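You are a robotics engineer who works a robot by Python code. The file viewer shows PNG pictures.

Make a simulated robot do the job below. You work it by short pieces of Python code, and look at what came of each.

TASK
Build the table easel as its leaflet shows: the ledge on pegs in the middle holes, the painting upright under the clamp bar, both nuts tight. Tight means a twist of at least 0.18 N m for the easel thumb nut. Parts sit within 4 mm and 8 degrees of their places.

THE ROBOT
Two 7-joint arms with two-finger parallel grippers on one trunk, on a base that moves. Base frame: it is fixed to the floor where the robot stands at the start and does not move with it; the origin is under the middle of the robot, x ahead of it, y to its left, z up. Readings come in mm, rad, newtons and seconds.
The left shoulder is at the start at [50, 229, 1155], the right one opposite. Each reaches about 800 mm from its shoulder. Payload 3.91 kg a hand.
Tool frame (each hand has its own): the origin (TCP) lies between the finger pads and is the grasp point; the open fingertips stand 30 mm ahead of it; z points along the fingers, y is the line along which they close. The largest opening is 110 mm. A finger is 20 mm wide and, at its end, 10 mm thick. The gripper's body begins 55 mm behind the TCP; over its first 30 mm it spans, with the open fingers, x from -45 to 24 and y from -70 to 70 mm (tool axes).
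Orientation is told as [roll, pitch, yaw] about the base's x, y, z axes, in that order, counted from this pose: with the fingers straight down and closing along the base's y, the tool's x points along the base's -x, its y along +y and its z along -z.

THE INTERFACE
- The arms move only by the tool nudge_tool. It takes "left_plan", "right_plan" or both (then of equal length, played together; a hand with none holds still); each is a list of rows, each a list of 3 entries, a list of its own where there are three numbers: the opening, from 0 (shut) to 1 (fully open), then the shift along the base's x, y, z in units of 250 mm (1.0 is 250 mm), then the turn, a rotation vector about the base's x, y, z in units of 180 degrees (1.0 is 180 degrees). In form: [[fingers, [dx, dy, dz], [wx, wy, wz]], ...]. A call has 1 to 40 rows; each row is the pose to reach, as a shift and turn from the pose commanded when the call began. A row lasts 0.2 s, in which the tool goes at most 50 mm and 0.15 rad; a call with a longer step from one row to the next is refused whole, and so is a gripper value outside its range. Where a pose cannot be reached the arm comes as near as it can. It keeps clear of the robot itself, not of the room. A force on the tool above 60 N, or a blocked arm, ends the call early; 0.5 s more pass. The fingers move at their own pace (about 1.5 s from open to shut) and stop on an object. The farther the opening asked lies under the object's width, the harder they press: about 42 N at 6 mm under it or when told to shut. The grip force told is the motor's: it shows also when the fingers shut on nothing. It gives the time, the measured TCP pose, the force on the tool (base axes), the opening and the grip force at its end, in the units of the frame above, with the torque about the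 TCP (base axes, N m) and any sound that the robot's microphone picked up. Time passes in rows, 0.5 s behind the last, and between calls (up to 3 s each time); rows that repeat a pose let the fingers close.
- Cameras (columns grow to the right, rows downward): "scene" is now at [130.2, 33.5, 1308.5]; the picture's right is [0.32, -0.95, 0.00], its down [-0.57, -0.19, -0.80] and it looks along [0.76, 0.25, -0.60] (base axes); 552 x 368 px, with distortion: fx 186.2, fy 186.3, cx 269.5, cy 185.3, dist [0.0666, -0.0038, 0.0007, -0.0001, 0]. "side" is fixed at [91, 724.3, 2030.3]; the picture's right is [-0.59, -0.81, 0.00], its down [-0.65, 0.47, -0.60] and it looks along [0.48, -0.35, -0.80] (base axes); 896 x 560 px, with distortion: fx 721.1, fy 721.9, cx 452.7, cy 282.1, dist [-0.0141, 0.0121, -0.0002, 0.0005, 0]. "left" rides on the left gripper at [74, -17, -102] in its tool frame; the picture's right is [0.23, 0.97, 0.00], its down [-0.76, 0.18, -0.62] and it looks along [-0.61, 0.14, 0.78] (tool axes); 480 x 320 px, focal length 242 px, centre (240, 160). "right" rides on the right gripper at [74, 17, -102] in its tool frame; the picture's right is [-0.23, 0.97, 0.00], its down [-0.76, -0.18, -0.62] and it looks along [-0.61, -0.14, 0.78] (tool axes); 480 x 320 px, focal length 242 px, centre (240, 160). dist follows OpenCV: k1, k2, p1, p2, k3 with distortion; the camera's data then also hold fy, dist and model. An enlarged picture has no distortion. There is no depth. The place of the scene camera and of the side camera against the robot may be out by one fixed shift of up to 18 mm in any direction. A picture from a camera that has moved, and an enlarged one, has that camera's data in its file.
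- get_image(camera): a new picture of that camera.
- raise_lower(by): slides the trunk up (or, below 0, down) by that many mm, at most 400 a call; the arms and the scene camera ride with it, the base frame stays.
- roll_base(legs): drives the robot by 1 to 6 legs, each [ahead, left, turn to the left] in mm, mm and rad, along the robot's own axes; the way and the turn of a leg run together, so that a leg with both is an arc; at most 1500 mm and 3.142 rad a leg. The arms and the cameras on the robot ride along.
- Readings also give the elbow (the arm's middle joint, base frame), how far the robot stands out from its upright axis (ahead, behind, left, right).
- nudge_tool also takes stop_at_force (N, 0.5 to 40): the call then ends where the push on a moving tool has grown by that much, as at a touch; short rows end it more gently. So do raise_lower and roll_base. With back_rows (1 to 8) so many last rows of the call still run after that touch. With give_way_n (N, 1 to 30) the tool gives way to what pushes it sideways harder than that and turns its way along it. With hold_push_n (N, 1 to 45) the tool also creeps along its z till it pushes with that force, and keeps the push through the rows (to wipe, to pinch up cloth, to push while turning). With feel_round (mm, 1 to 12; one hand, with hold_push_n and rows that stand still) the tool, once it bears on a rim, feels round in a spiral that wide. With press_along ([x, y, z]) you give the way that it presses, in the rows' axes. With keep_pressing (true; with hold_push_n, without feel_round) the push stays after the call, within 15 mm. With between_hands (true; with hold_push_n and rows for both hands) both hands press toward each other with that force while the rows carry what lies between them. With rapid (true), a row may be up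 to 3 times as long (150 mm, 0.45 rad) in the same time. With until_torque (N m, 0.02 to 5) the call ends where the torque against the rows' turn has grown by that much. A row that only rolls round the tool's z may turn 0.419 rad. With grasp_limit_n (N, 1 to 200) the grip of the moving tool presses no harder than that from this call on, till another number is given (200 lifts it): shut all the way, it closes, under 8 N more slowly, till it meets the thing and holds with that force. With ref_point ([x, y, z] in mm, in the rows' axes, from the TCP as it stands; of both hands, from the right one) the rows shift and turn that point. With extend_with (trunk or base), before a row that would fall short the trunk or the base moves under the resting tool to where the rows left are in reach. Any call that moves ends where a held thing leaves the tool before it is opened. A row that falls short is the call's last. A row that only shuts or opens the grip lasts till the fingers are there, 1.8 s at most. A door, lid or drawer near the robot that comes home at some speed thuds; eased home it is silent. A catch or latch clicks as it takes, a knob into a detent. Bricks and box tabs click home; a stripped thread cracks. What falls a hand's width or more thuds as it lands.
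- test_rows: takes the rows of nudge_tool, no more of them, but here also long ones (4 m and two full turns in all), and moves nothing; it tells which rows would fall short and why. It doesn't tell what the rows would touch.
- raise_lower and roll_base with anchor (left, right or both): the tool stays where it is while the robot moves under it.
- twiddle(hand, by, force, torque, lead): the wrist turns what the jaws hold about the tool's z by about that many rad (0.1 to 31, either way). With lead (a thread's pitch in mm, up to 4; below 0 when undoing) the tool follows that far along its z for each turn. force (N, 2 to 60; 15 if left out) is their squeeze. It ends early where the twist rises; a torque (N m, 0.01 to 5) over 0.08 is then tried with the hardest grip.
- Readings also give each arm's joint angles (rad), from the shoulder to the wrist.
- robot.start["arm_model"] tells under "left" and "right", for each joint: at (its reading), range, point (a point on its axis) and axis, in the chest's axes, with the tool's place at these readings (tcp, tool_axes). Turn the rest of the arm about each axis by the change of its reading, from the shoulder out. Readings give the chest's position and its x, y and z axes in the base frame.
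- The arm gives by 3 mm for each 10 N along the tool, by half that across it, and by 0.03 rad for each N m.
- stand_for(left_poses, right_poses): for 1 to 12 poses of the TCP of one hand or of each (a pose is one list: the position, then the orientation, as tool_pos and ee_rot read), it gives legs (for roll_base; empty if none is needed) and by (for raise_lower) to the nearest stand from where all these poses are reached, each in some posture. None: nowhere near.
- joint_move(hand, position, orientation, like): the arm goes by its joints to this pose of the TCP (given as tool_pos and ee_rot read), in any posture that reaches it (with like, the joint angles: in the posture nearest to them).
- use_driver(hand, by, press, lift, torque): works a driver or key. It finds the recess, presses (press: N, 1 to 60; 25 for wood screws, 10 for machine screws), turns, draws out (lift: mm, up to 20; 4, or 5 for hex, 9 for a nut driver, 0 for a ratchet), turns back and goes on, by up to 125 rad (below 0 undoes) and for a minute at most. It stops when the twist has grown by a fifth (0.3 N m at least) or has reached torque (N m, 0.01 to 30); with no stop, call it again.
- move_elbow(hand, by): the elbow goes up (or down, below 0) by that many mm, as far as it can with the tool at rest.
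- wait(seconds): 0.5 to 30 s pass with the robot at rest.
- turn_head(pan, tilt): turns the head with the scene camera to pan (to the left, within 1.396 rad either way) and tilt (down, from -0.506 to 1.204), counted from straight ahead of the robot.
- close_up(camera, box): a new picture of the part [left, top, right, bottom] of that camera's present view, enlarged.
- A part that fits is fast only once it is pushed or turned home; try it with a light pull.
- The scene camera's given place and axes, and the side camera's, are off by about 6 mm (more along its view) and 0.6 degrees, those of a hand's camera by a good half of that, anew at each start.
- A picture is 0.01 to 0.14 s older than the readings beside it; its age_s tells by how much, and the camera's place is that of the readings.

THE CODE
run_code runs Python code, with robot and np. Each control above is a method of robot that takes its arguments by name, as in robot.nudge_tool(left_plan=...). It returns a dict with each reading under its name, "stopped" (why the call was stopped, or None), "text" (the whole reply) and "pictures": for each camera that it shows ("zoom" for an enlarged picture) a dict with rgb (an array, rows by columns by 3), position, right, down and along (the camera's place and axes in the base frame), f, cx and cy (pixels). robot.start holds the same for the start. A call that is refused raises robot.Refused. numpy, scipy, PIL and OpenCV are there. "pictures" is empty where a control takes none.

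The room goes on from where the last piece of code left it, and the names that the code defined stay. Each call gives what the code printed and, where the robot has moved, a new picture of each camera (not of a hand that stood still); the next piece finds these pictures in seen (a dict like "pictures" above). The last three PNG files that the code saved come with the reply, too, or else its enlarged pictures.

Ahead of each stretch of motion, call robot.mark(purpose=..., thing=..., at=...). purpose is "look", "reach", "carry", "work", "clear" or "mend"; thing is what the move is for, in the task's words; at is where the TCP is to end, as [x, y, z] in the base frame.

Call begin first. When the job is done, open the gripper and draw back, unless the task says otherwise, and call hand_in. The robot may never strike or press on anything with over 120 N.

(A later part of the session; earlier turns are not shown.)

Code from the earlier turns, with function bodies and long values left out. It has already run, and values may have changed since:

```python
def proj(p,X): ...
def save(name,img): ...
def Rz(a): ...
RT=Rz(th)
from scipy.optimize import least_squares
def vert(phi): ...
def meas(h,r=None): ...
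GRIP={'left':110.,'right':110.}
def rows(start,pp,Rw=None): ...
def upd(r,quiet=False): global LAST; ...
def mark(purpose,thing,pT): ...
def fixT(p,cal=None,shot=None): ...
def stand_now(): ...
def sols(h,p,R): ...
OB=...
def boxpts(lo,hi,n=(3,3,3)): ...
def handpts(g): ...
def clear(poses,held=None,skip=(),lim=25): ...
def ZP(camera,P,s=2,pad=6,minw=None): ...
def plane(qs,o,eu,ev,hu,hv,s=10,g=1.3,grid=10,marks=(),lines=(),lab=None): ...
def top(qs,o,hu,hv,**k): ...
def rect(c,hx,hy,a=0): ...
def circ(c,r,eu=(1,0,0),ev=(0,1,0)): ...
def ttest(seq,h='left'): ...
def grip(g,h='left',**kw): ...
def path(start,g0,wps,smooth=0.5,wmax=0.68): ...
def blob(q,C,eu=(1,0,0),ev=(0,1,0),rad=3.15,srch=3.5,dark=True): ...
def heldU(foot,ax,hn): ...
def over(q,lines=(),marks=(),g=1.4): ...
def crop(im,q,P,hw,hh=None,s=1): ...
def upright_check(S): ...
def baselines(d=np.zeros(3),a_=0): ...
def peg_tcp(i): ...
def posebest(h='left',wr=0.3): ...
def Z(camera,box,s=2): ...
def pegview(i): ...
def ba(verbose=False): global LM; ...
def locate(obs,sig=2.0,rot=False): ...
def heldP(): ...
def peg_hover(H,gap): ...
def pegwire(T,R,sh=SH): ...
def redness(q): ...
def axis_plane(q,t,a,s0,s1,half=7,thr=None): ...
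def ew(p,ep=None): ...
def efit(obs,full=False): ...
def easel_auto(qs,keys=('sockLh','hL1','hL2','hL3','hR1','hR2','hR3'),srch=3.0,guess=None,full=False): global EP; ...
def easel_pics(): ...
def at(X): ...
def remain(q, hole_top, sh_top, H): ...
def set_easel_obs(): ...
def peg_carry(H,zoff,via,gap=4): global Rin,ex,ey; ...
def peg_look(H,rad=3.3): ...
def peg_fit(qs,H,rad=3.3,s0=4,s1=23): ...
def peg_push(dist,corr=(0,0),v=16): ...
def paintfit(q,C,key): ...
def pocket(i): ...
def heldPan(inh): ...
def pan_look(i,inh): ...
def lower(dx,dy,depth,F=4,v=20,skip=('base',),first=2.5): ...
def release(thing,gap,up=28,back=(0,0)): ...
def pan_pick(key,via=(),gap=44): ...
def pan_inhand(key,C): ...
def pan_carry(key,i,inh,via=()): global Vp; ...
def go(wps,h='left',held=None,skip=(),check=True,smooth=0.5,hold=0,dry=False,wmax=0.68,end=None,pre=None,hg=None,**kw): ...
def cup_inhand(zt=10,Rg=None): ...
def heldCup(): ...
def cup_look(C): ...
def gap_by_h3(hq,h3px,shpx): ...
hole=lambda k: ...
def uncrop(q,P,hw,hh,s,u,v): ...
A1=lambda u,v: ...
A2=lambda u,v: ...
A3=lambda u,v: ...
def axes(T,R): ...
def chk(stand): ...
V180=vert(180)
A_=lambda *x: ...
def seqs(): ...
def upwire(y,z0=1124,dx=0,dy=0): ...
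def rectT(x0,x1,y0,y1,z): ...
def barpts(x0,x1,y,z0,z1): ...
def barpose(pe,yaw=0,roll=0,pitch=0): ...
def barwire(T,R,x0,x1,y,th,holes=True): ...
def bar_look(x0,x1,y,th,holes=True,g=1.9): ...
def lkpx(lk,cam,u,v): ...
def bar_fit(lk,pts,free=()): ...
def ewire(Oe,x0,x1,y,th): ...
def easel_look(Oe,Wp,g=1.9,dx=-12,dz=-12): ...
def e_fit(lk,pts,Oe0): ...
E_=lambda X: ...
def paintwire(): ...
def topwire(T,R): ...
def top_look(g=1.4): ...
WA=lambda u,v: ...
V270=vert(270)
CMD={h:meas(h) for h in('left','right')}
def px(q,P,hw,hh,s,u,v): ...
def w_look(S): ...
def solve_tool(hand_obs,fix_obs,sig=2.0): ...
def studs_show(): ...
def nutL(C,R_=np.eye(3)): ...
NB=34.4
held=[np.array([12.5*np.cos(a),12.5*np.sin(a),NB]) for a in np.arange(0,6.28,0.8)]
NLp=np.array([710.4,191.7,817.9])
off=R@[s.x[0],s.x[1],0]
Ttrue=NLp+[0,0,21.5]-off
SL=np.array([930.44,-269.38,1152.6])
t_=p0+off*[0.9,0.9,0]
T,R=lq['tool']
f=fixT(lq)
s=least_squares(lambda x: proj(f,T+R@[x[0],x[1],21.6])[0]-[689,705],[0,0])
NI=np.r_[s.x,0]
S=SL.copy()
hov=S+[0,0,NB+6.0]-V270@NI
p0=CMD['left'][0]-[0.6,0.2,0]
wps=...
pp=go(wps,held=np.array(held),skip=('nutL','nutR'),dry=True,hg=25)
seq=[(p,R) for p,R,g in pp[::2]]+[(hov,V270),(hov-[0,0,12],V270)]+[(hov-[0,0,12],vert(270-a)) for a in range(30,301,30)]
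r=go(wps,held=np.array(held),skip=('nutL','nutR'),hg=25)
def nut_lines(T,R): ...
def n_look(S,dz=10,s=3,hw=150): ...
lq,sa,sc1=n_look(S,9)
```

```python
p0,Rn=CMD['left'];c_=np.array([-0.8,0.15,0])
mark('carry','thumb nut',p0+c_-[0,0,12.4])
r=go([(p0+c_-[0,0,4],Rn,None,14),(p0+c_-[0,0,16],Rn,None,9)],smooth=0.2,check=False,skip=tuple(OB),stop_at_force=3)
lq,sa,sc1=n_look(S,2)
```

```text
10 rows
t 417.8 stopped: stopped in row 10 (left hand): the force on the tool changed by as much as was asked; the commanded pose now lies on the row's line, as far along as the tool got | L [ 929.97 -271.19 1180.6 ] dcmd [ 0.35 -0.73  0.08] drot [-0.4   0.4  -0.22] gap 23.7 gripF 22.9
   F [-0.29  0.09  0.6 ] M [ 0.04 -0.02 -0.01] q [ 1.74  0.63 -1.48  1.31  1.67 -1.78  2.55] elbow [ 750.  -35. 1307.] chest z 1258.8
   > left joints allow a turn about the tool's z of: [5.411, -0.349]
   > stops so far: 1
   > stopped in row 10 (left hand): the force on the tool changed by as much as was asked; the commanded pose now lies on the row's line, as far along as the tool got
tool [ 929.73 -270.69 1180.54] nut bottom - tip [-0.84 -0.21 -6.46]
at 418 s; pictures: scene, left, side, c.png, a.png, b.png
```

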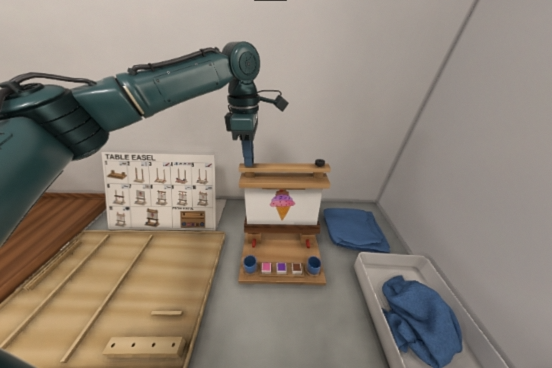

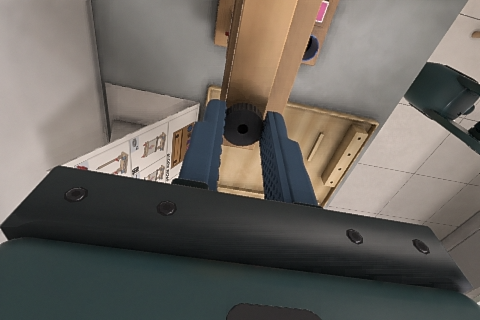

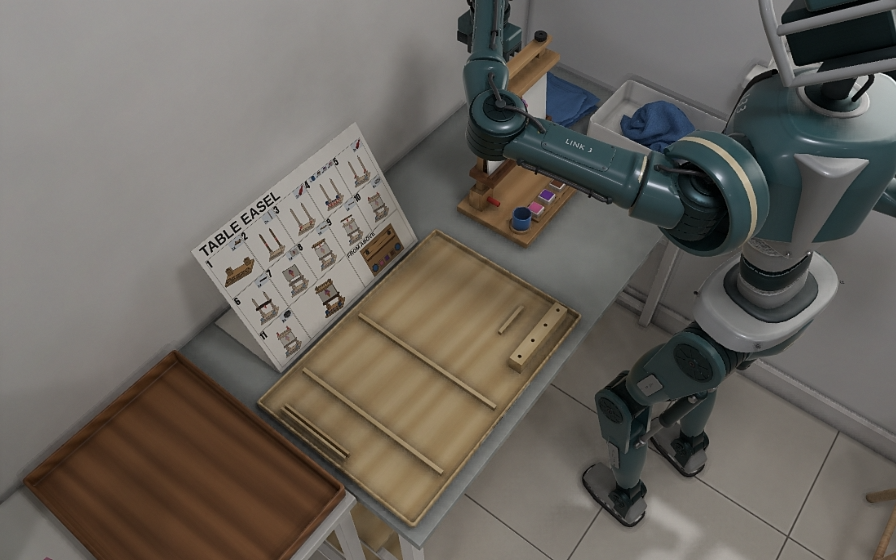

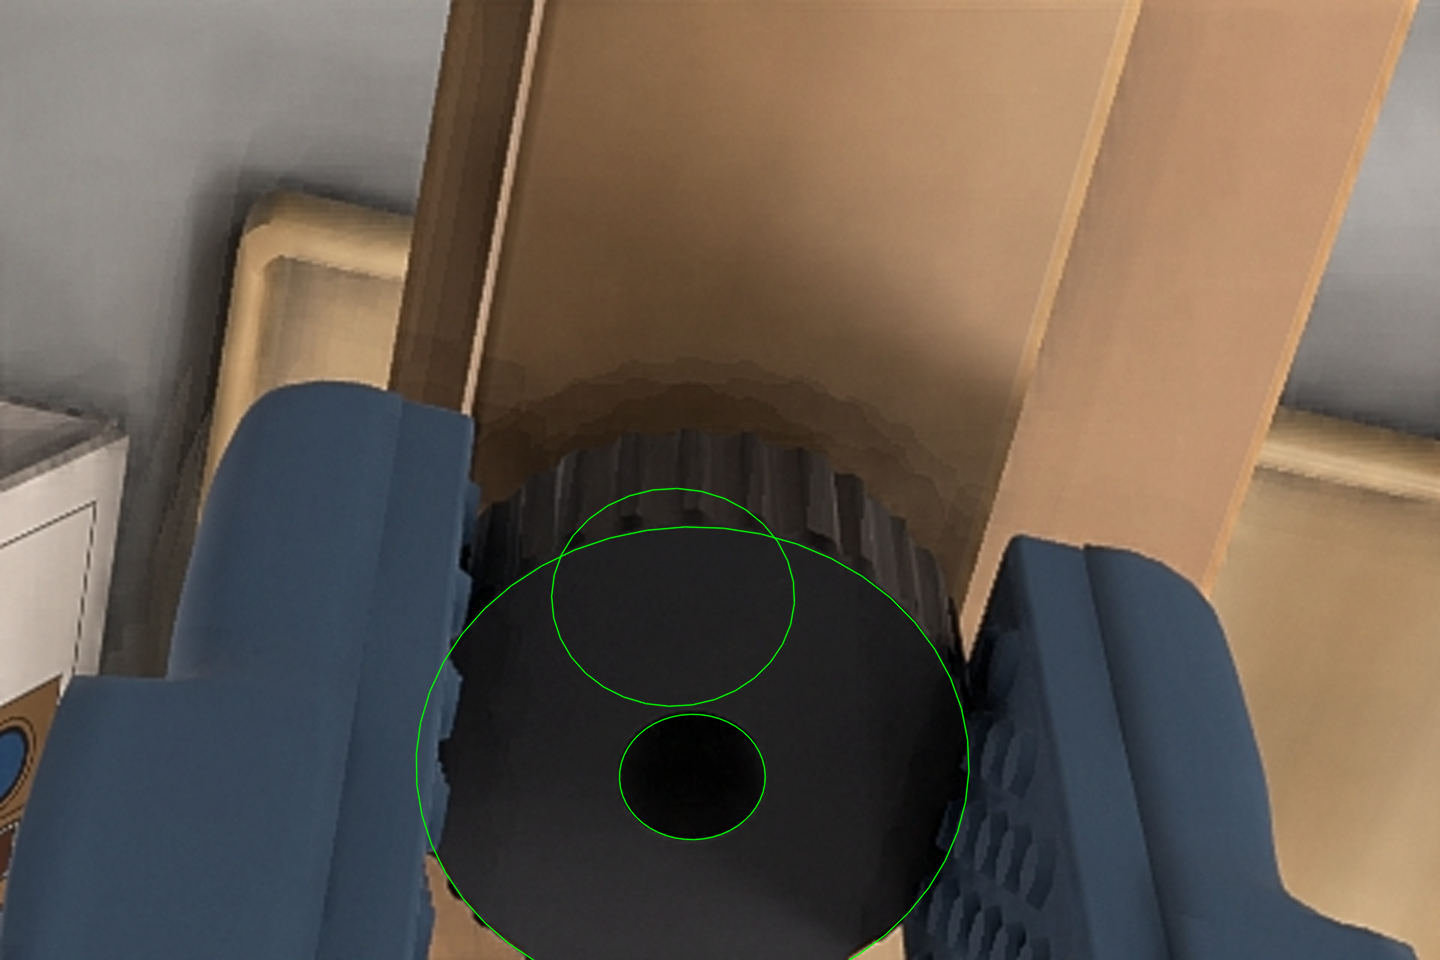

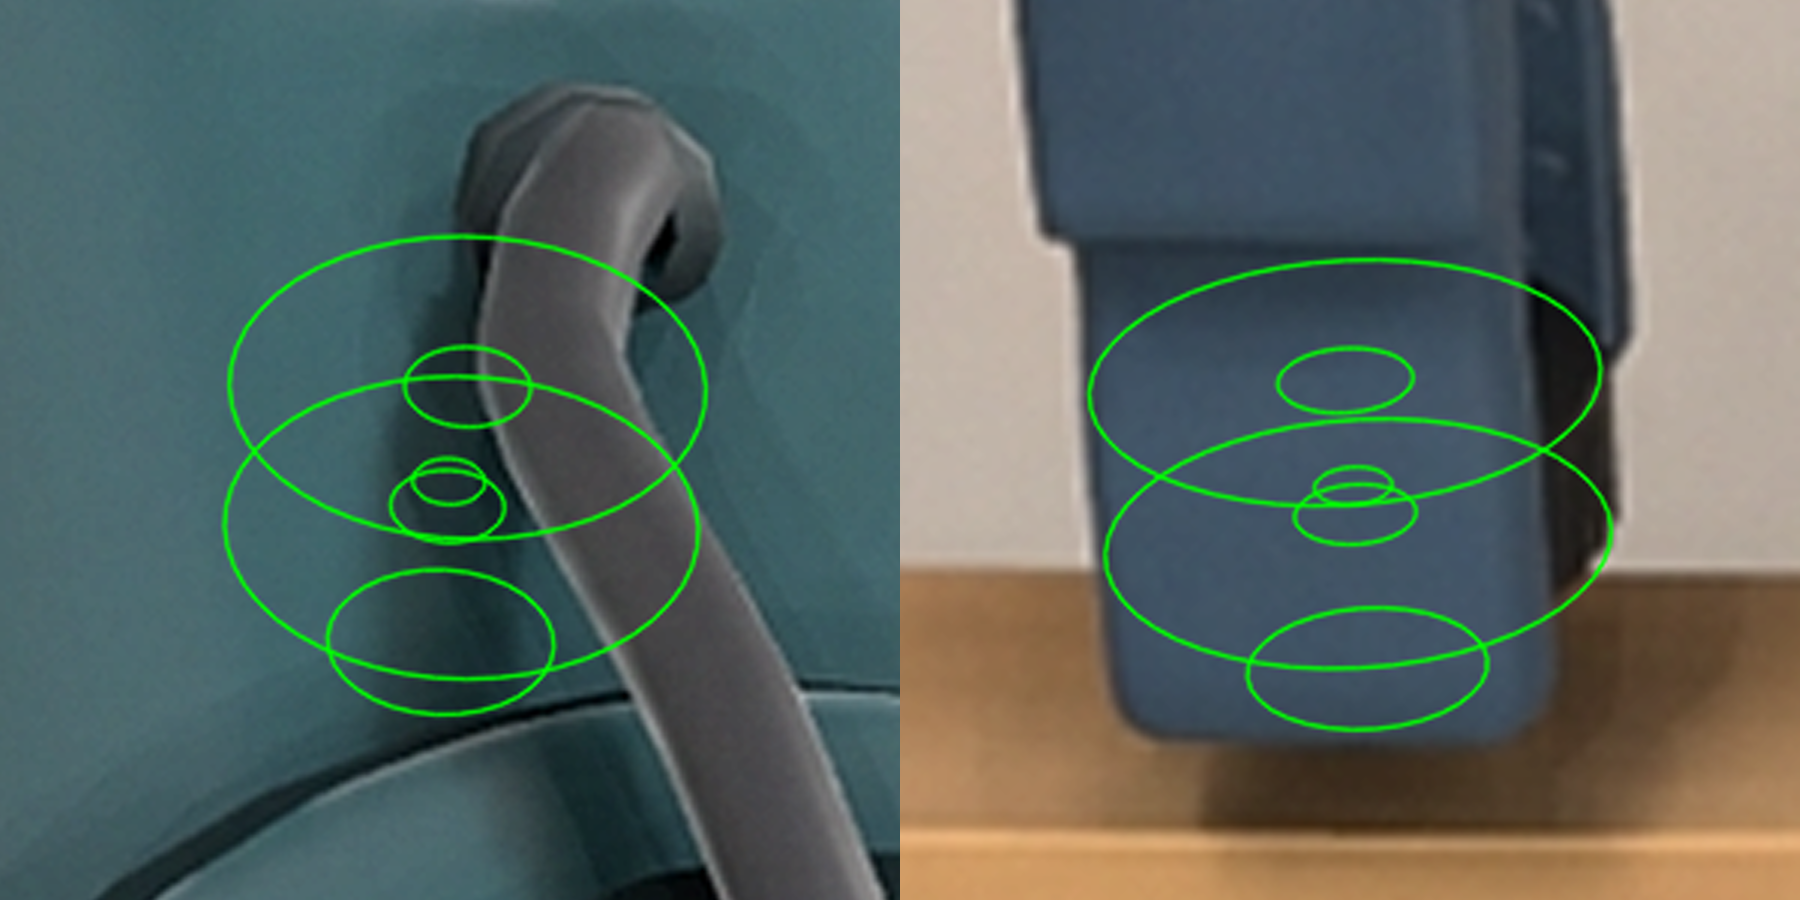

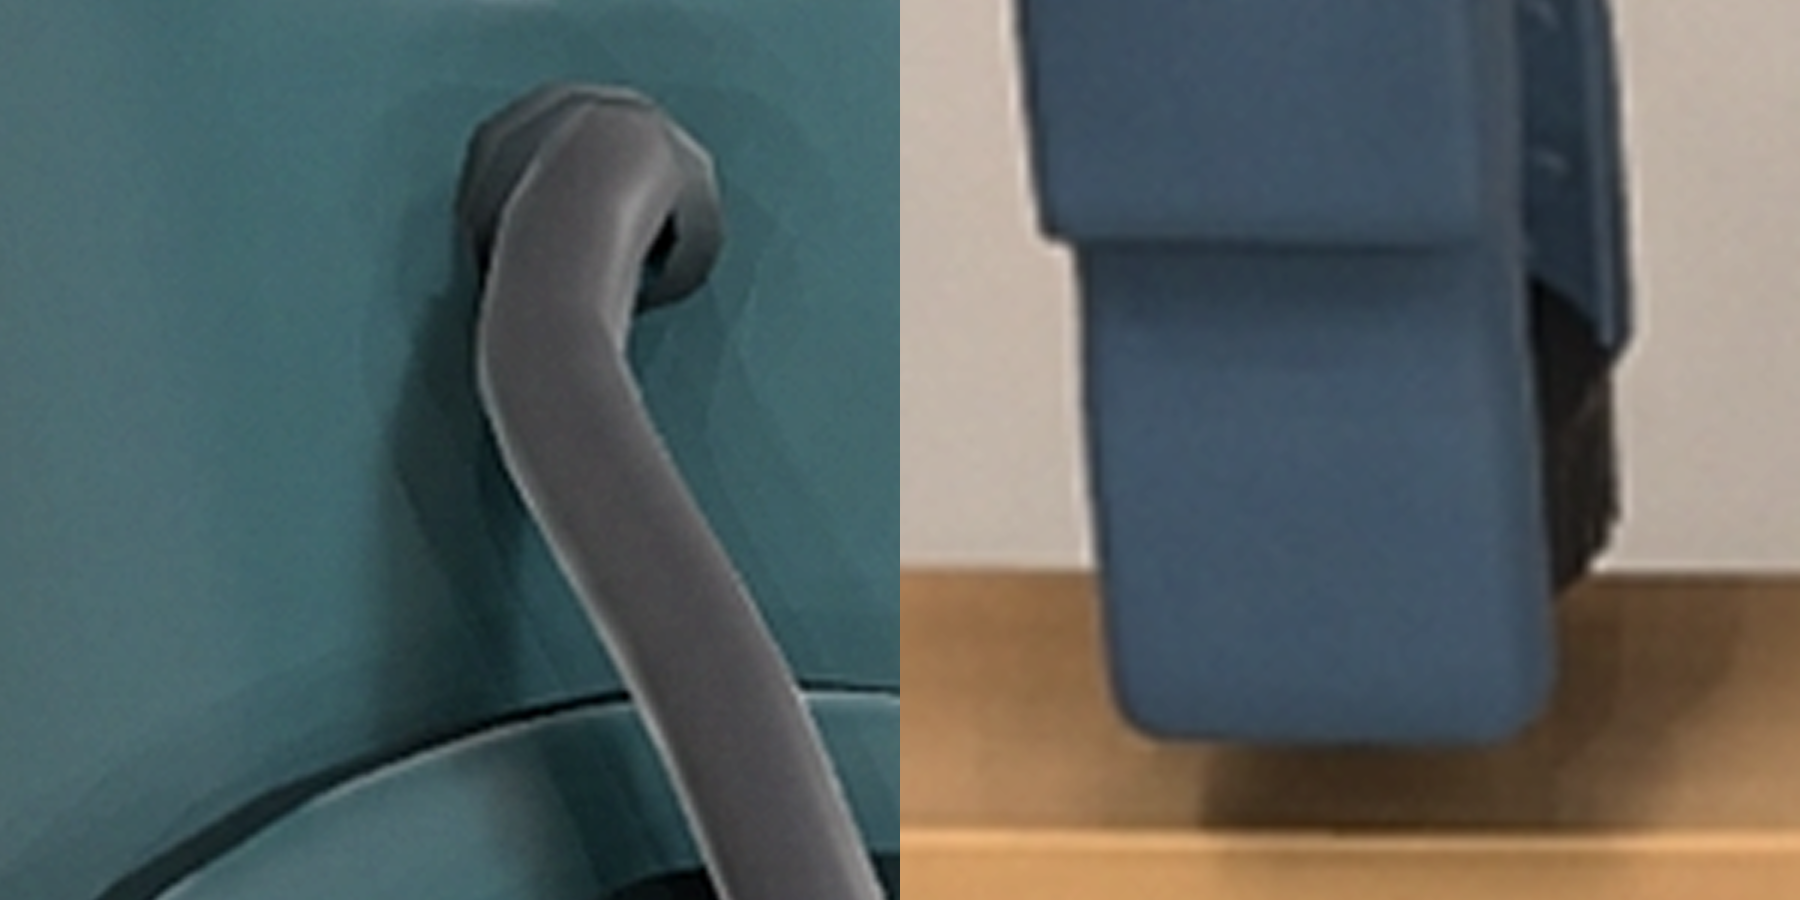

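```python
p0,Rn=CMD['left'];z0=meas('left')[0][2]
ref=[float(x) for x in RT@(Rn@NI)]
mark('work','thumb nut',p0-[0,0,1])
A=4.68
for n in (12,33):
    plan=[[0.,[0,0,0],[0,0,-A/n*(k+1)/np.pi]] for k in range(n)]
    t=robot.test_rows(left_plan=plan)['text'];print(t);assert 'every row' in t
    try:
        r=robot.nudge_tool(left_plan=plan,hold_push_n=4,until_torque=0.12,ref_point=ref);break
    except robot.Refused as e: print(n,e)
R1=Rz(-A)@Rn;pm=meas('left',r)[0]
CMD['left']=(np.r_[(p0+Rn@NI-R1@NI)[:2],pm[2]],R1);upd(r);print('dz',pm[2]-z0)
lq,sa,sc1=n_look(S,0)
```

```text
every row is in reach
t 420.9 stopped: None | L [ 930.63 -270.03 1179.8 ] dcmd [-0.25 -0.82  0.  ] drot [-0.5  -0.36 -0.16] gap 23.7 gripF 22.7
   F [-0.26  1.23  3.4 ] M [ 0.04 -0.04  0.03] q [ 1.62  0.62 -1.28  1.32  1.53 -1.88 -2.13] elbow [ 754.  -42. 1279.] chest z 1258.8
   > left joints allow a turn about the tool's z of: [0.873, -5.061]
   > stops so far: 1
dz -0.7999999999999545
tool [ 930.8  -269.46 1179.8 ] nut bottom - tip [-0.74 -0.28 -7.2 ]
at 421 s; pictures: scene, left, side, c.png, a.png, b.png
```

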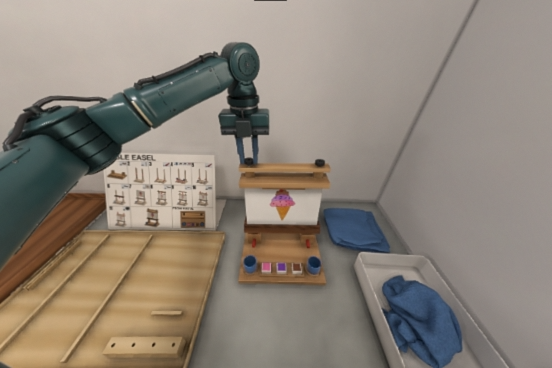

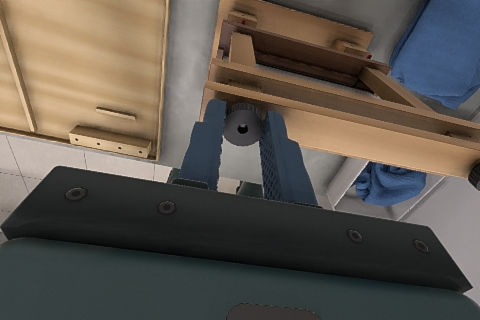

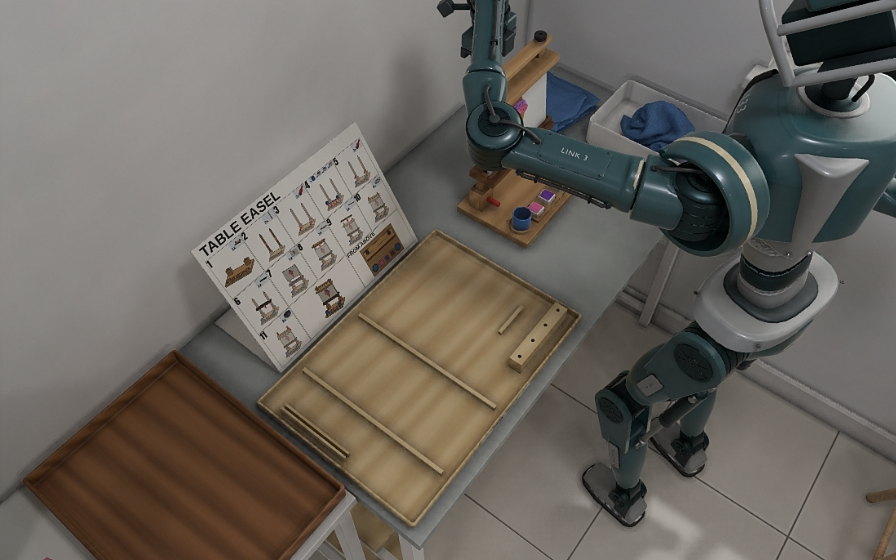

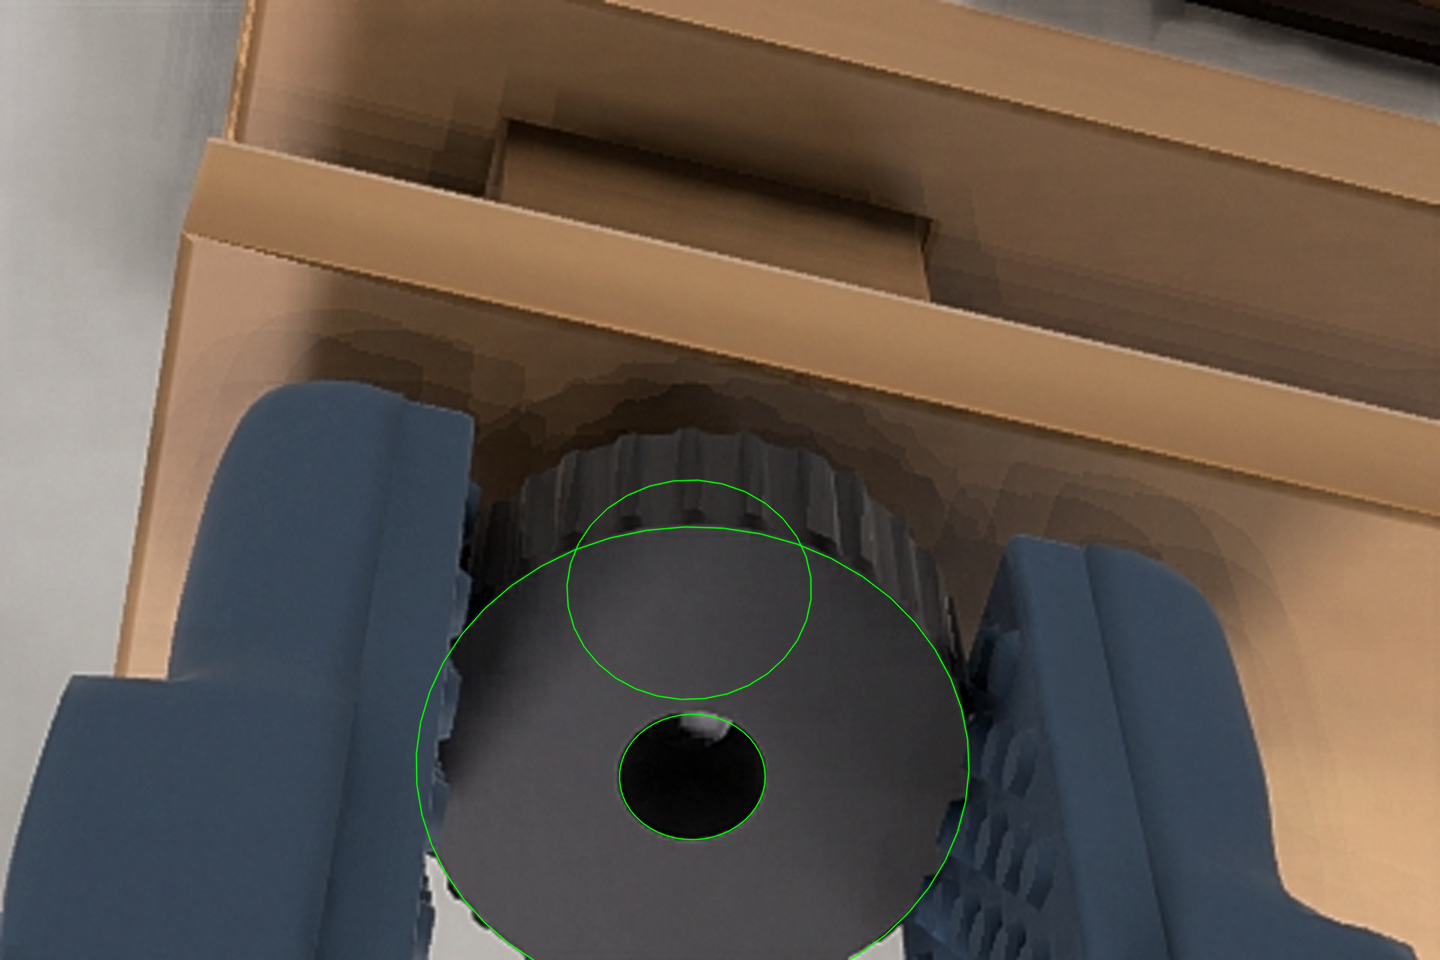

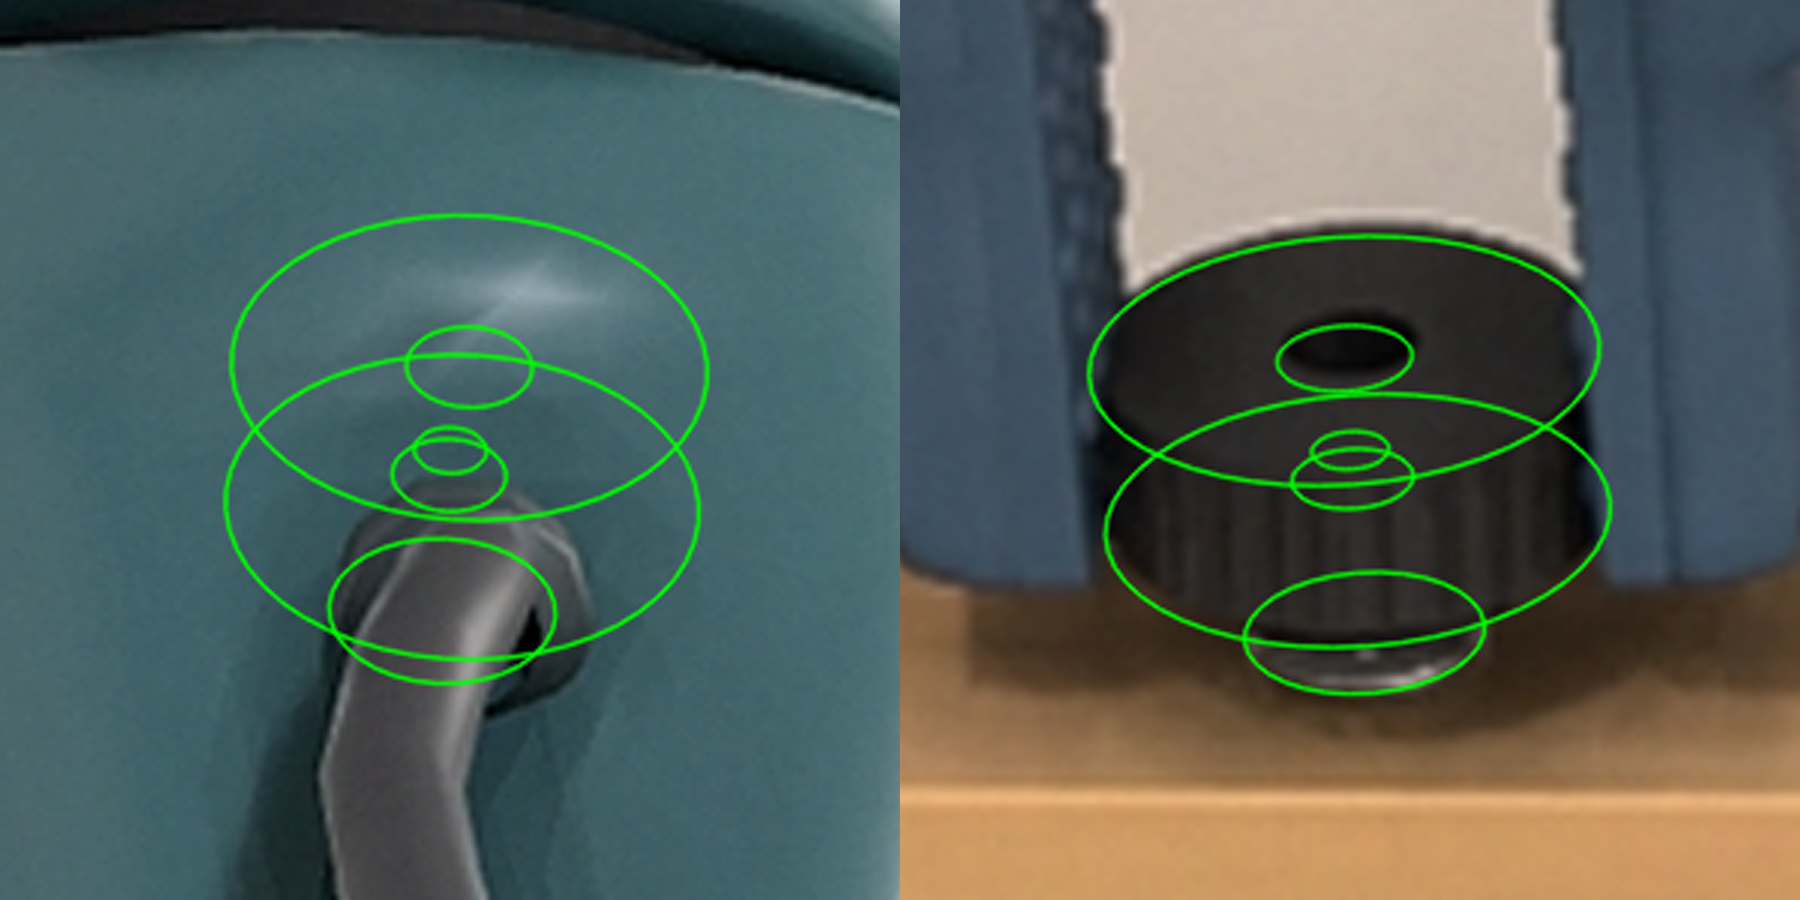

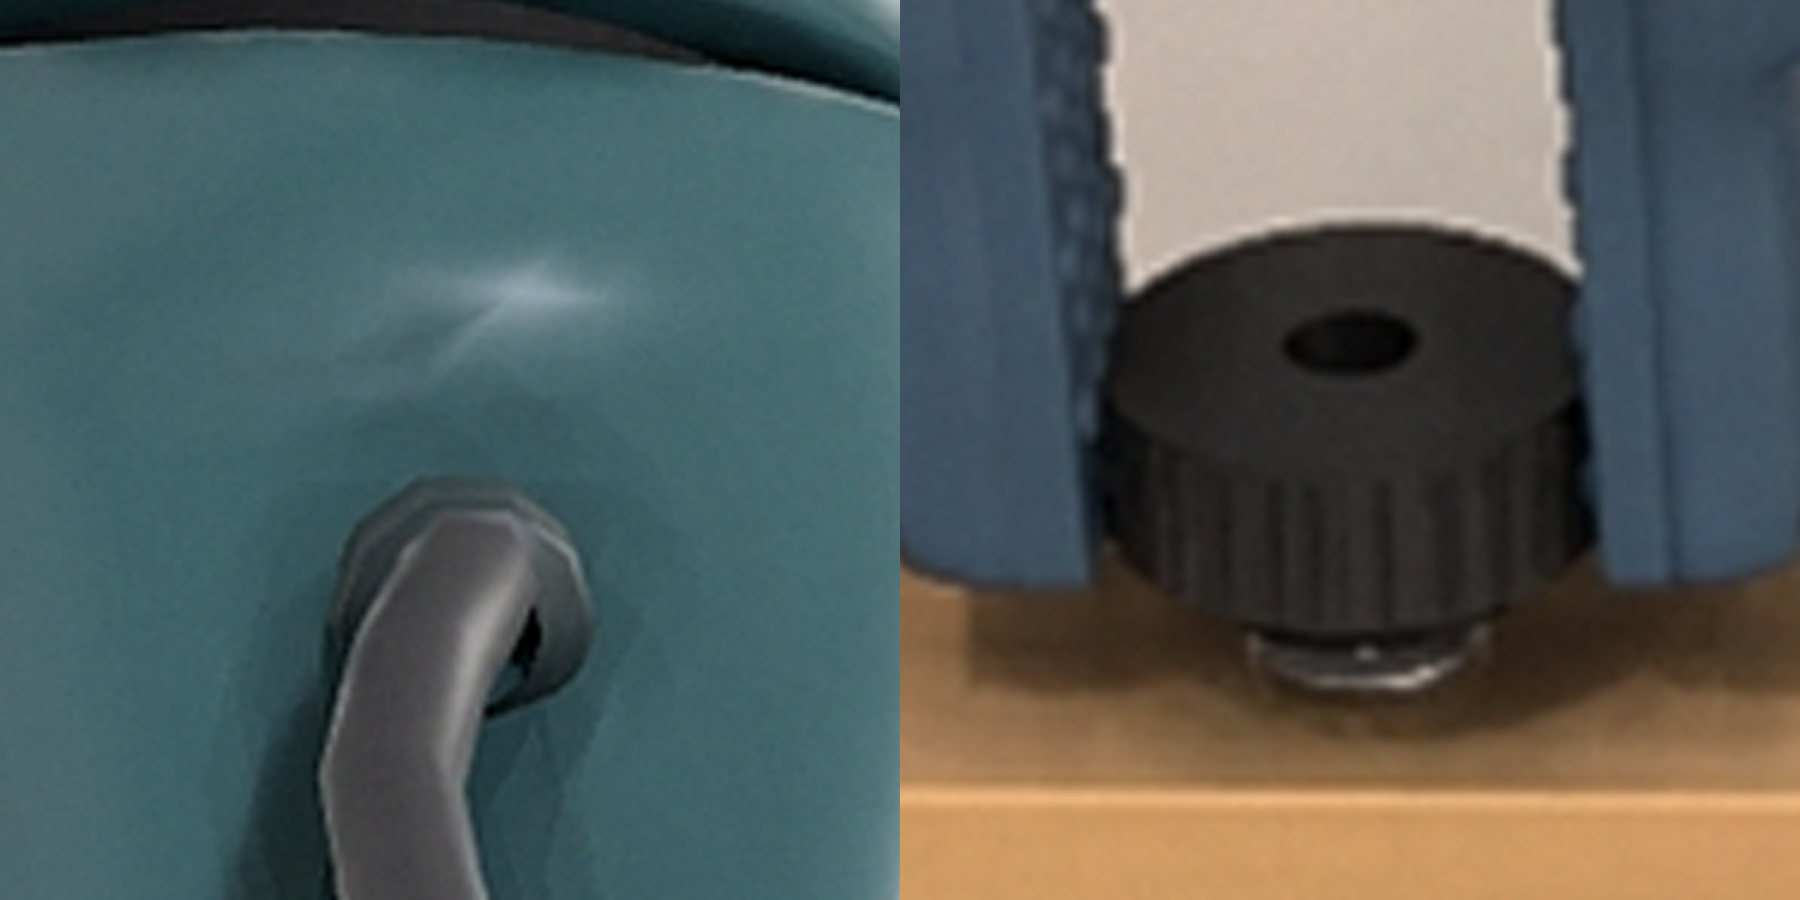

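```python
p0,Rn=CMD['left'];sh=Rn@NI+[0,0,0.6]
mark('work','thumb nut',S+[0,0,NB-10.4])
n=9;B=3.4
plan=[[33/110,[0,0,0],[0,0,0]]]+[[33/110,[float(x) for x in RT@sh*min(1,(k+1)/4)/250],[0,0,B/n*(k+1)/np.pi]] for k in range(n)]
t=robot.test_rows(left_plan=plan)['text'];print(t);assert 'every row' in t
try: r=robot.nudge_tool(left_plan=plan)
except robot.Refused as e:
    print(e)
    plan=[[33/110,[0,0,0],[0,0,0]],[33/110,[float(x) for x in RT@sh/250],[0,0,0.14/np.pi]]]+[[33/110,[float(x) for x in RT@sh/250],[0,0,(0.14+(B-0.14)/8*(k+1))/np.pi]] for k in range(8)]
    r=robot.nudge_tool(left_plan=plan)
CMD['left']=(p0+sh,Rz(B)@Rn);GRIP['left']=33.;upd(r)
lq=Z('left',[190,70,300,143],3);T,R=lq['tool'];NI=np.zeros(3)
save('c.png',over(lq,nut_lines(T,R)[:2],g=1.2))
```

```text
every row is in reach
t 424.0 stopped: None | L [ 930.32 -269.32 1180.6 ] dcmd [ 0.68 -0.09  0.2 ] drot [ 0.21  0.3  -0.1 ] gap 32.5 gripF 0.0
   F [-0.71 -0.63  0.7 ] M [-0.02 -0.03  0.01] q [ 1.71  0.63 -1.44  1.32  1.63 -1.81  1.28] elbow [ 753.  -39. 1298.] chest z 1260.4
   > left joints allow a turn about the tool's z of: [4.189, -1.745]
   > stops so far: 1
at 424 s; pictures: scene, left, side, c.png
```

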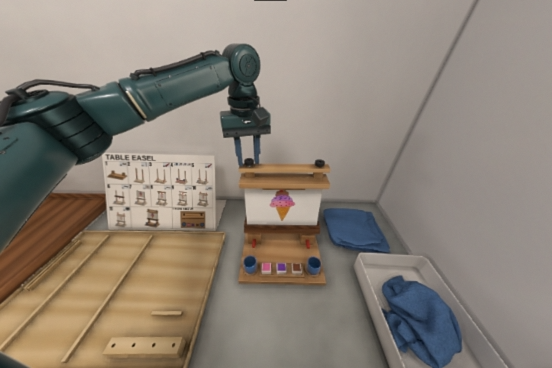

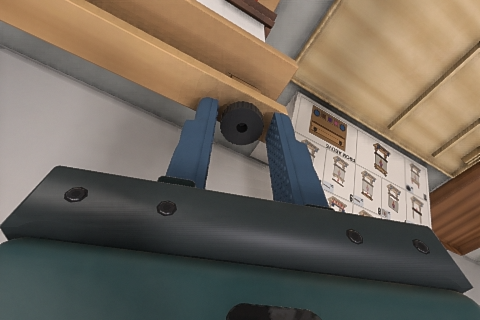

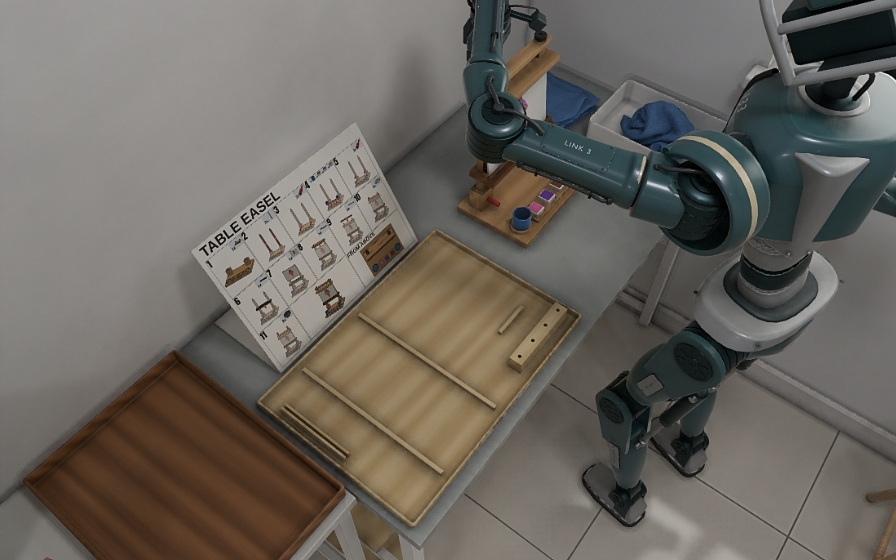

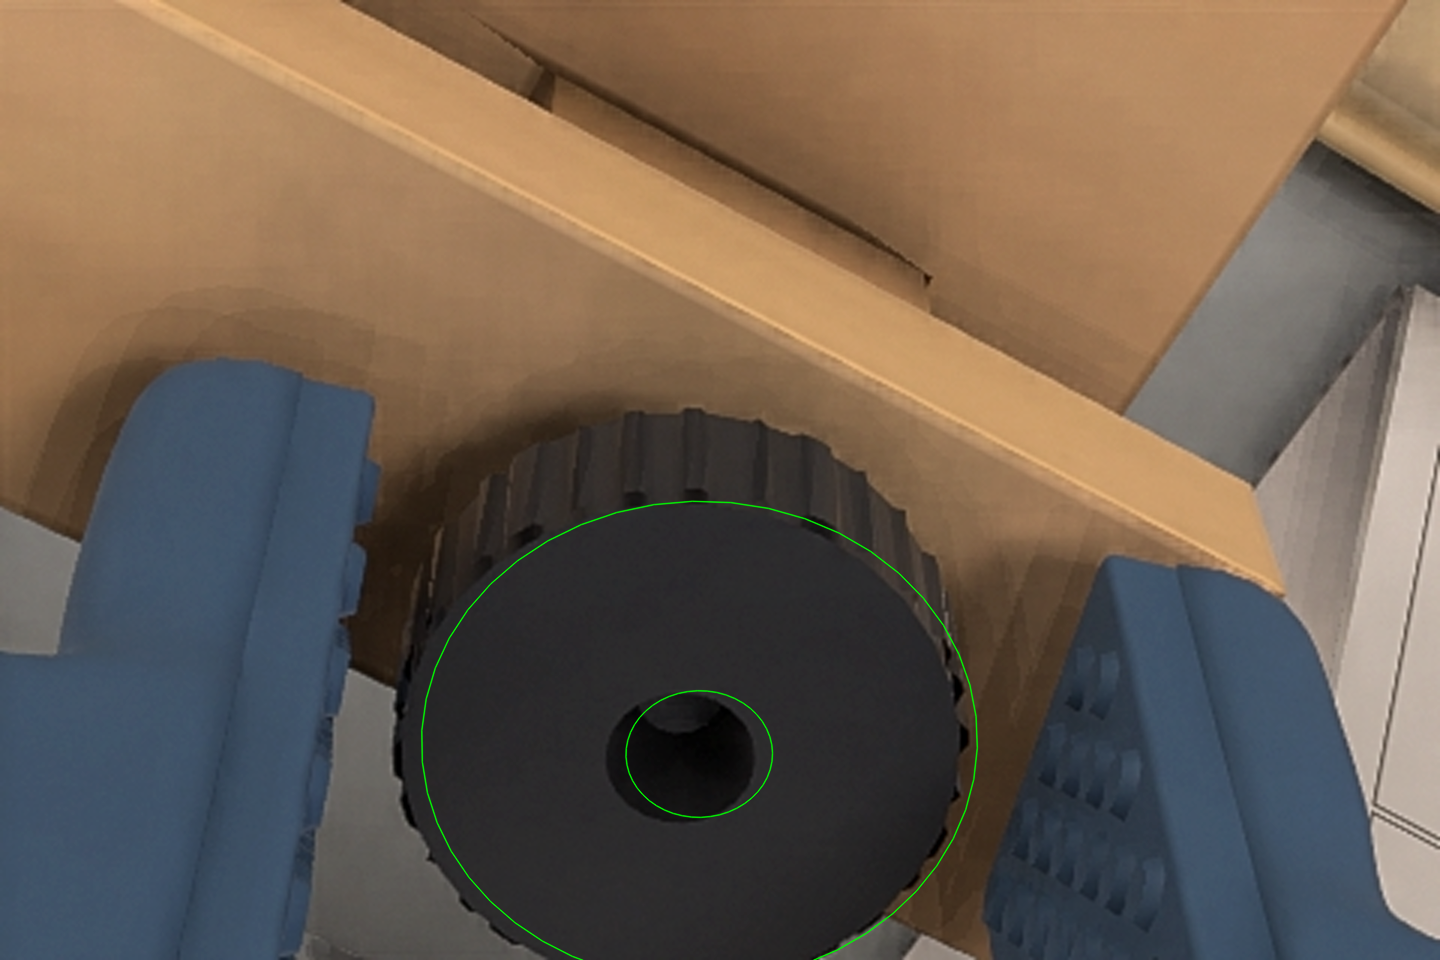

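```python
mark('work','thumb nut',S+[0,0,NB-10.4])
z0=meas('left')[0][2]
r=robot.twiddle(hand='left',by=31,force=15,torque=0.26,lead=1.0)
CMD['left']=meas('left',r);GRIP['left']=r['left_finger_gap'];upd(r);print('dz',meas('left')[0][2]-z0, np.degrees(np.arctan2(*CMD['left'][1][1::-1,0])))
lq,sa,sc1=n_look(S,0)
```

```text
t 483.8 stopped: None | L [ 930.  -271.1 1179.1] dcmd [0. 0. 0.] drot [0. 0. 0.] gap 38.2 gripF 0.2
   F [0.18 0.26 0.  ] M [ 0.03 -0.02  0.  ] q [ 1.48  0.56 -1.06  1.33  1.36 -2.01 -2.58] elbow [ 763.  -55. 1247.] chest z 1260.3
   > stops so far: 1
   > fingers rolled: 19.548
   > strokes: 7
dz -1.5 -23.8105205475699
tool [ 930.  -271.1 1179.1] nut bottom - tip [-0.33 -1.13 -7.89]
at 484 s; pictures: scene, left, side, c.png, a.png, b.png
```

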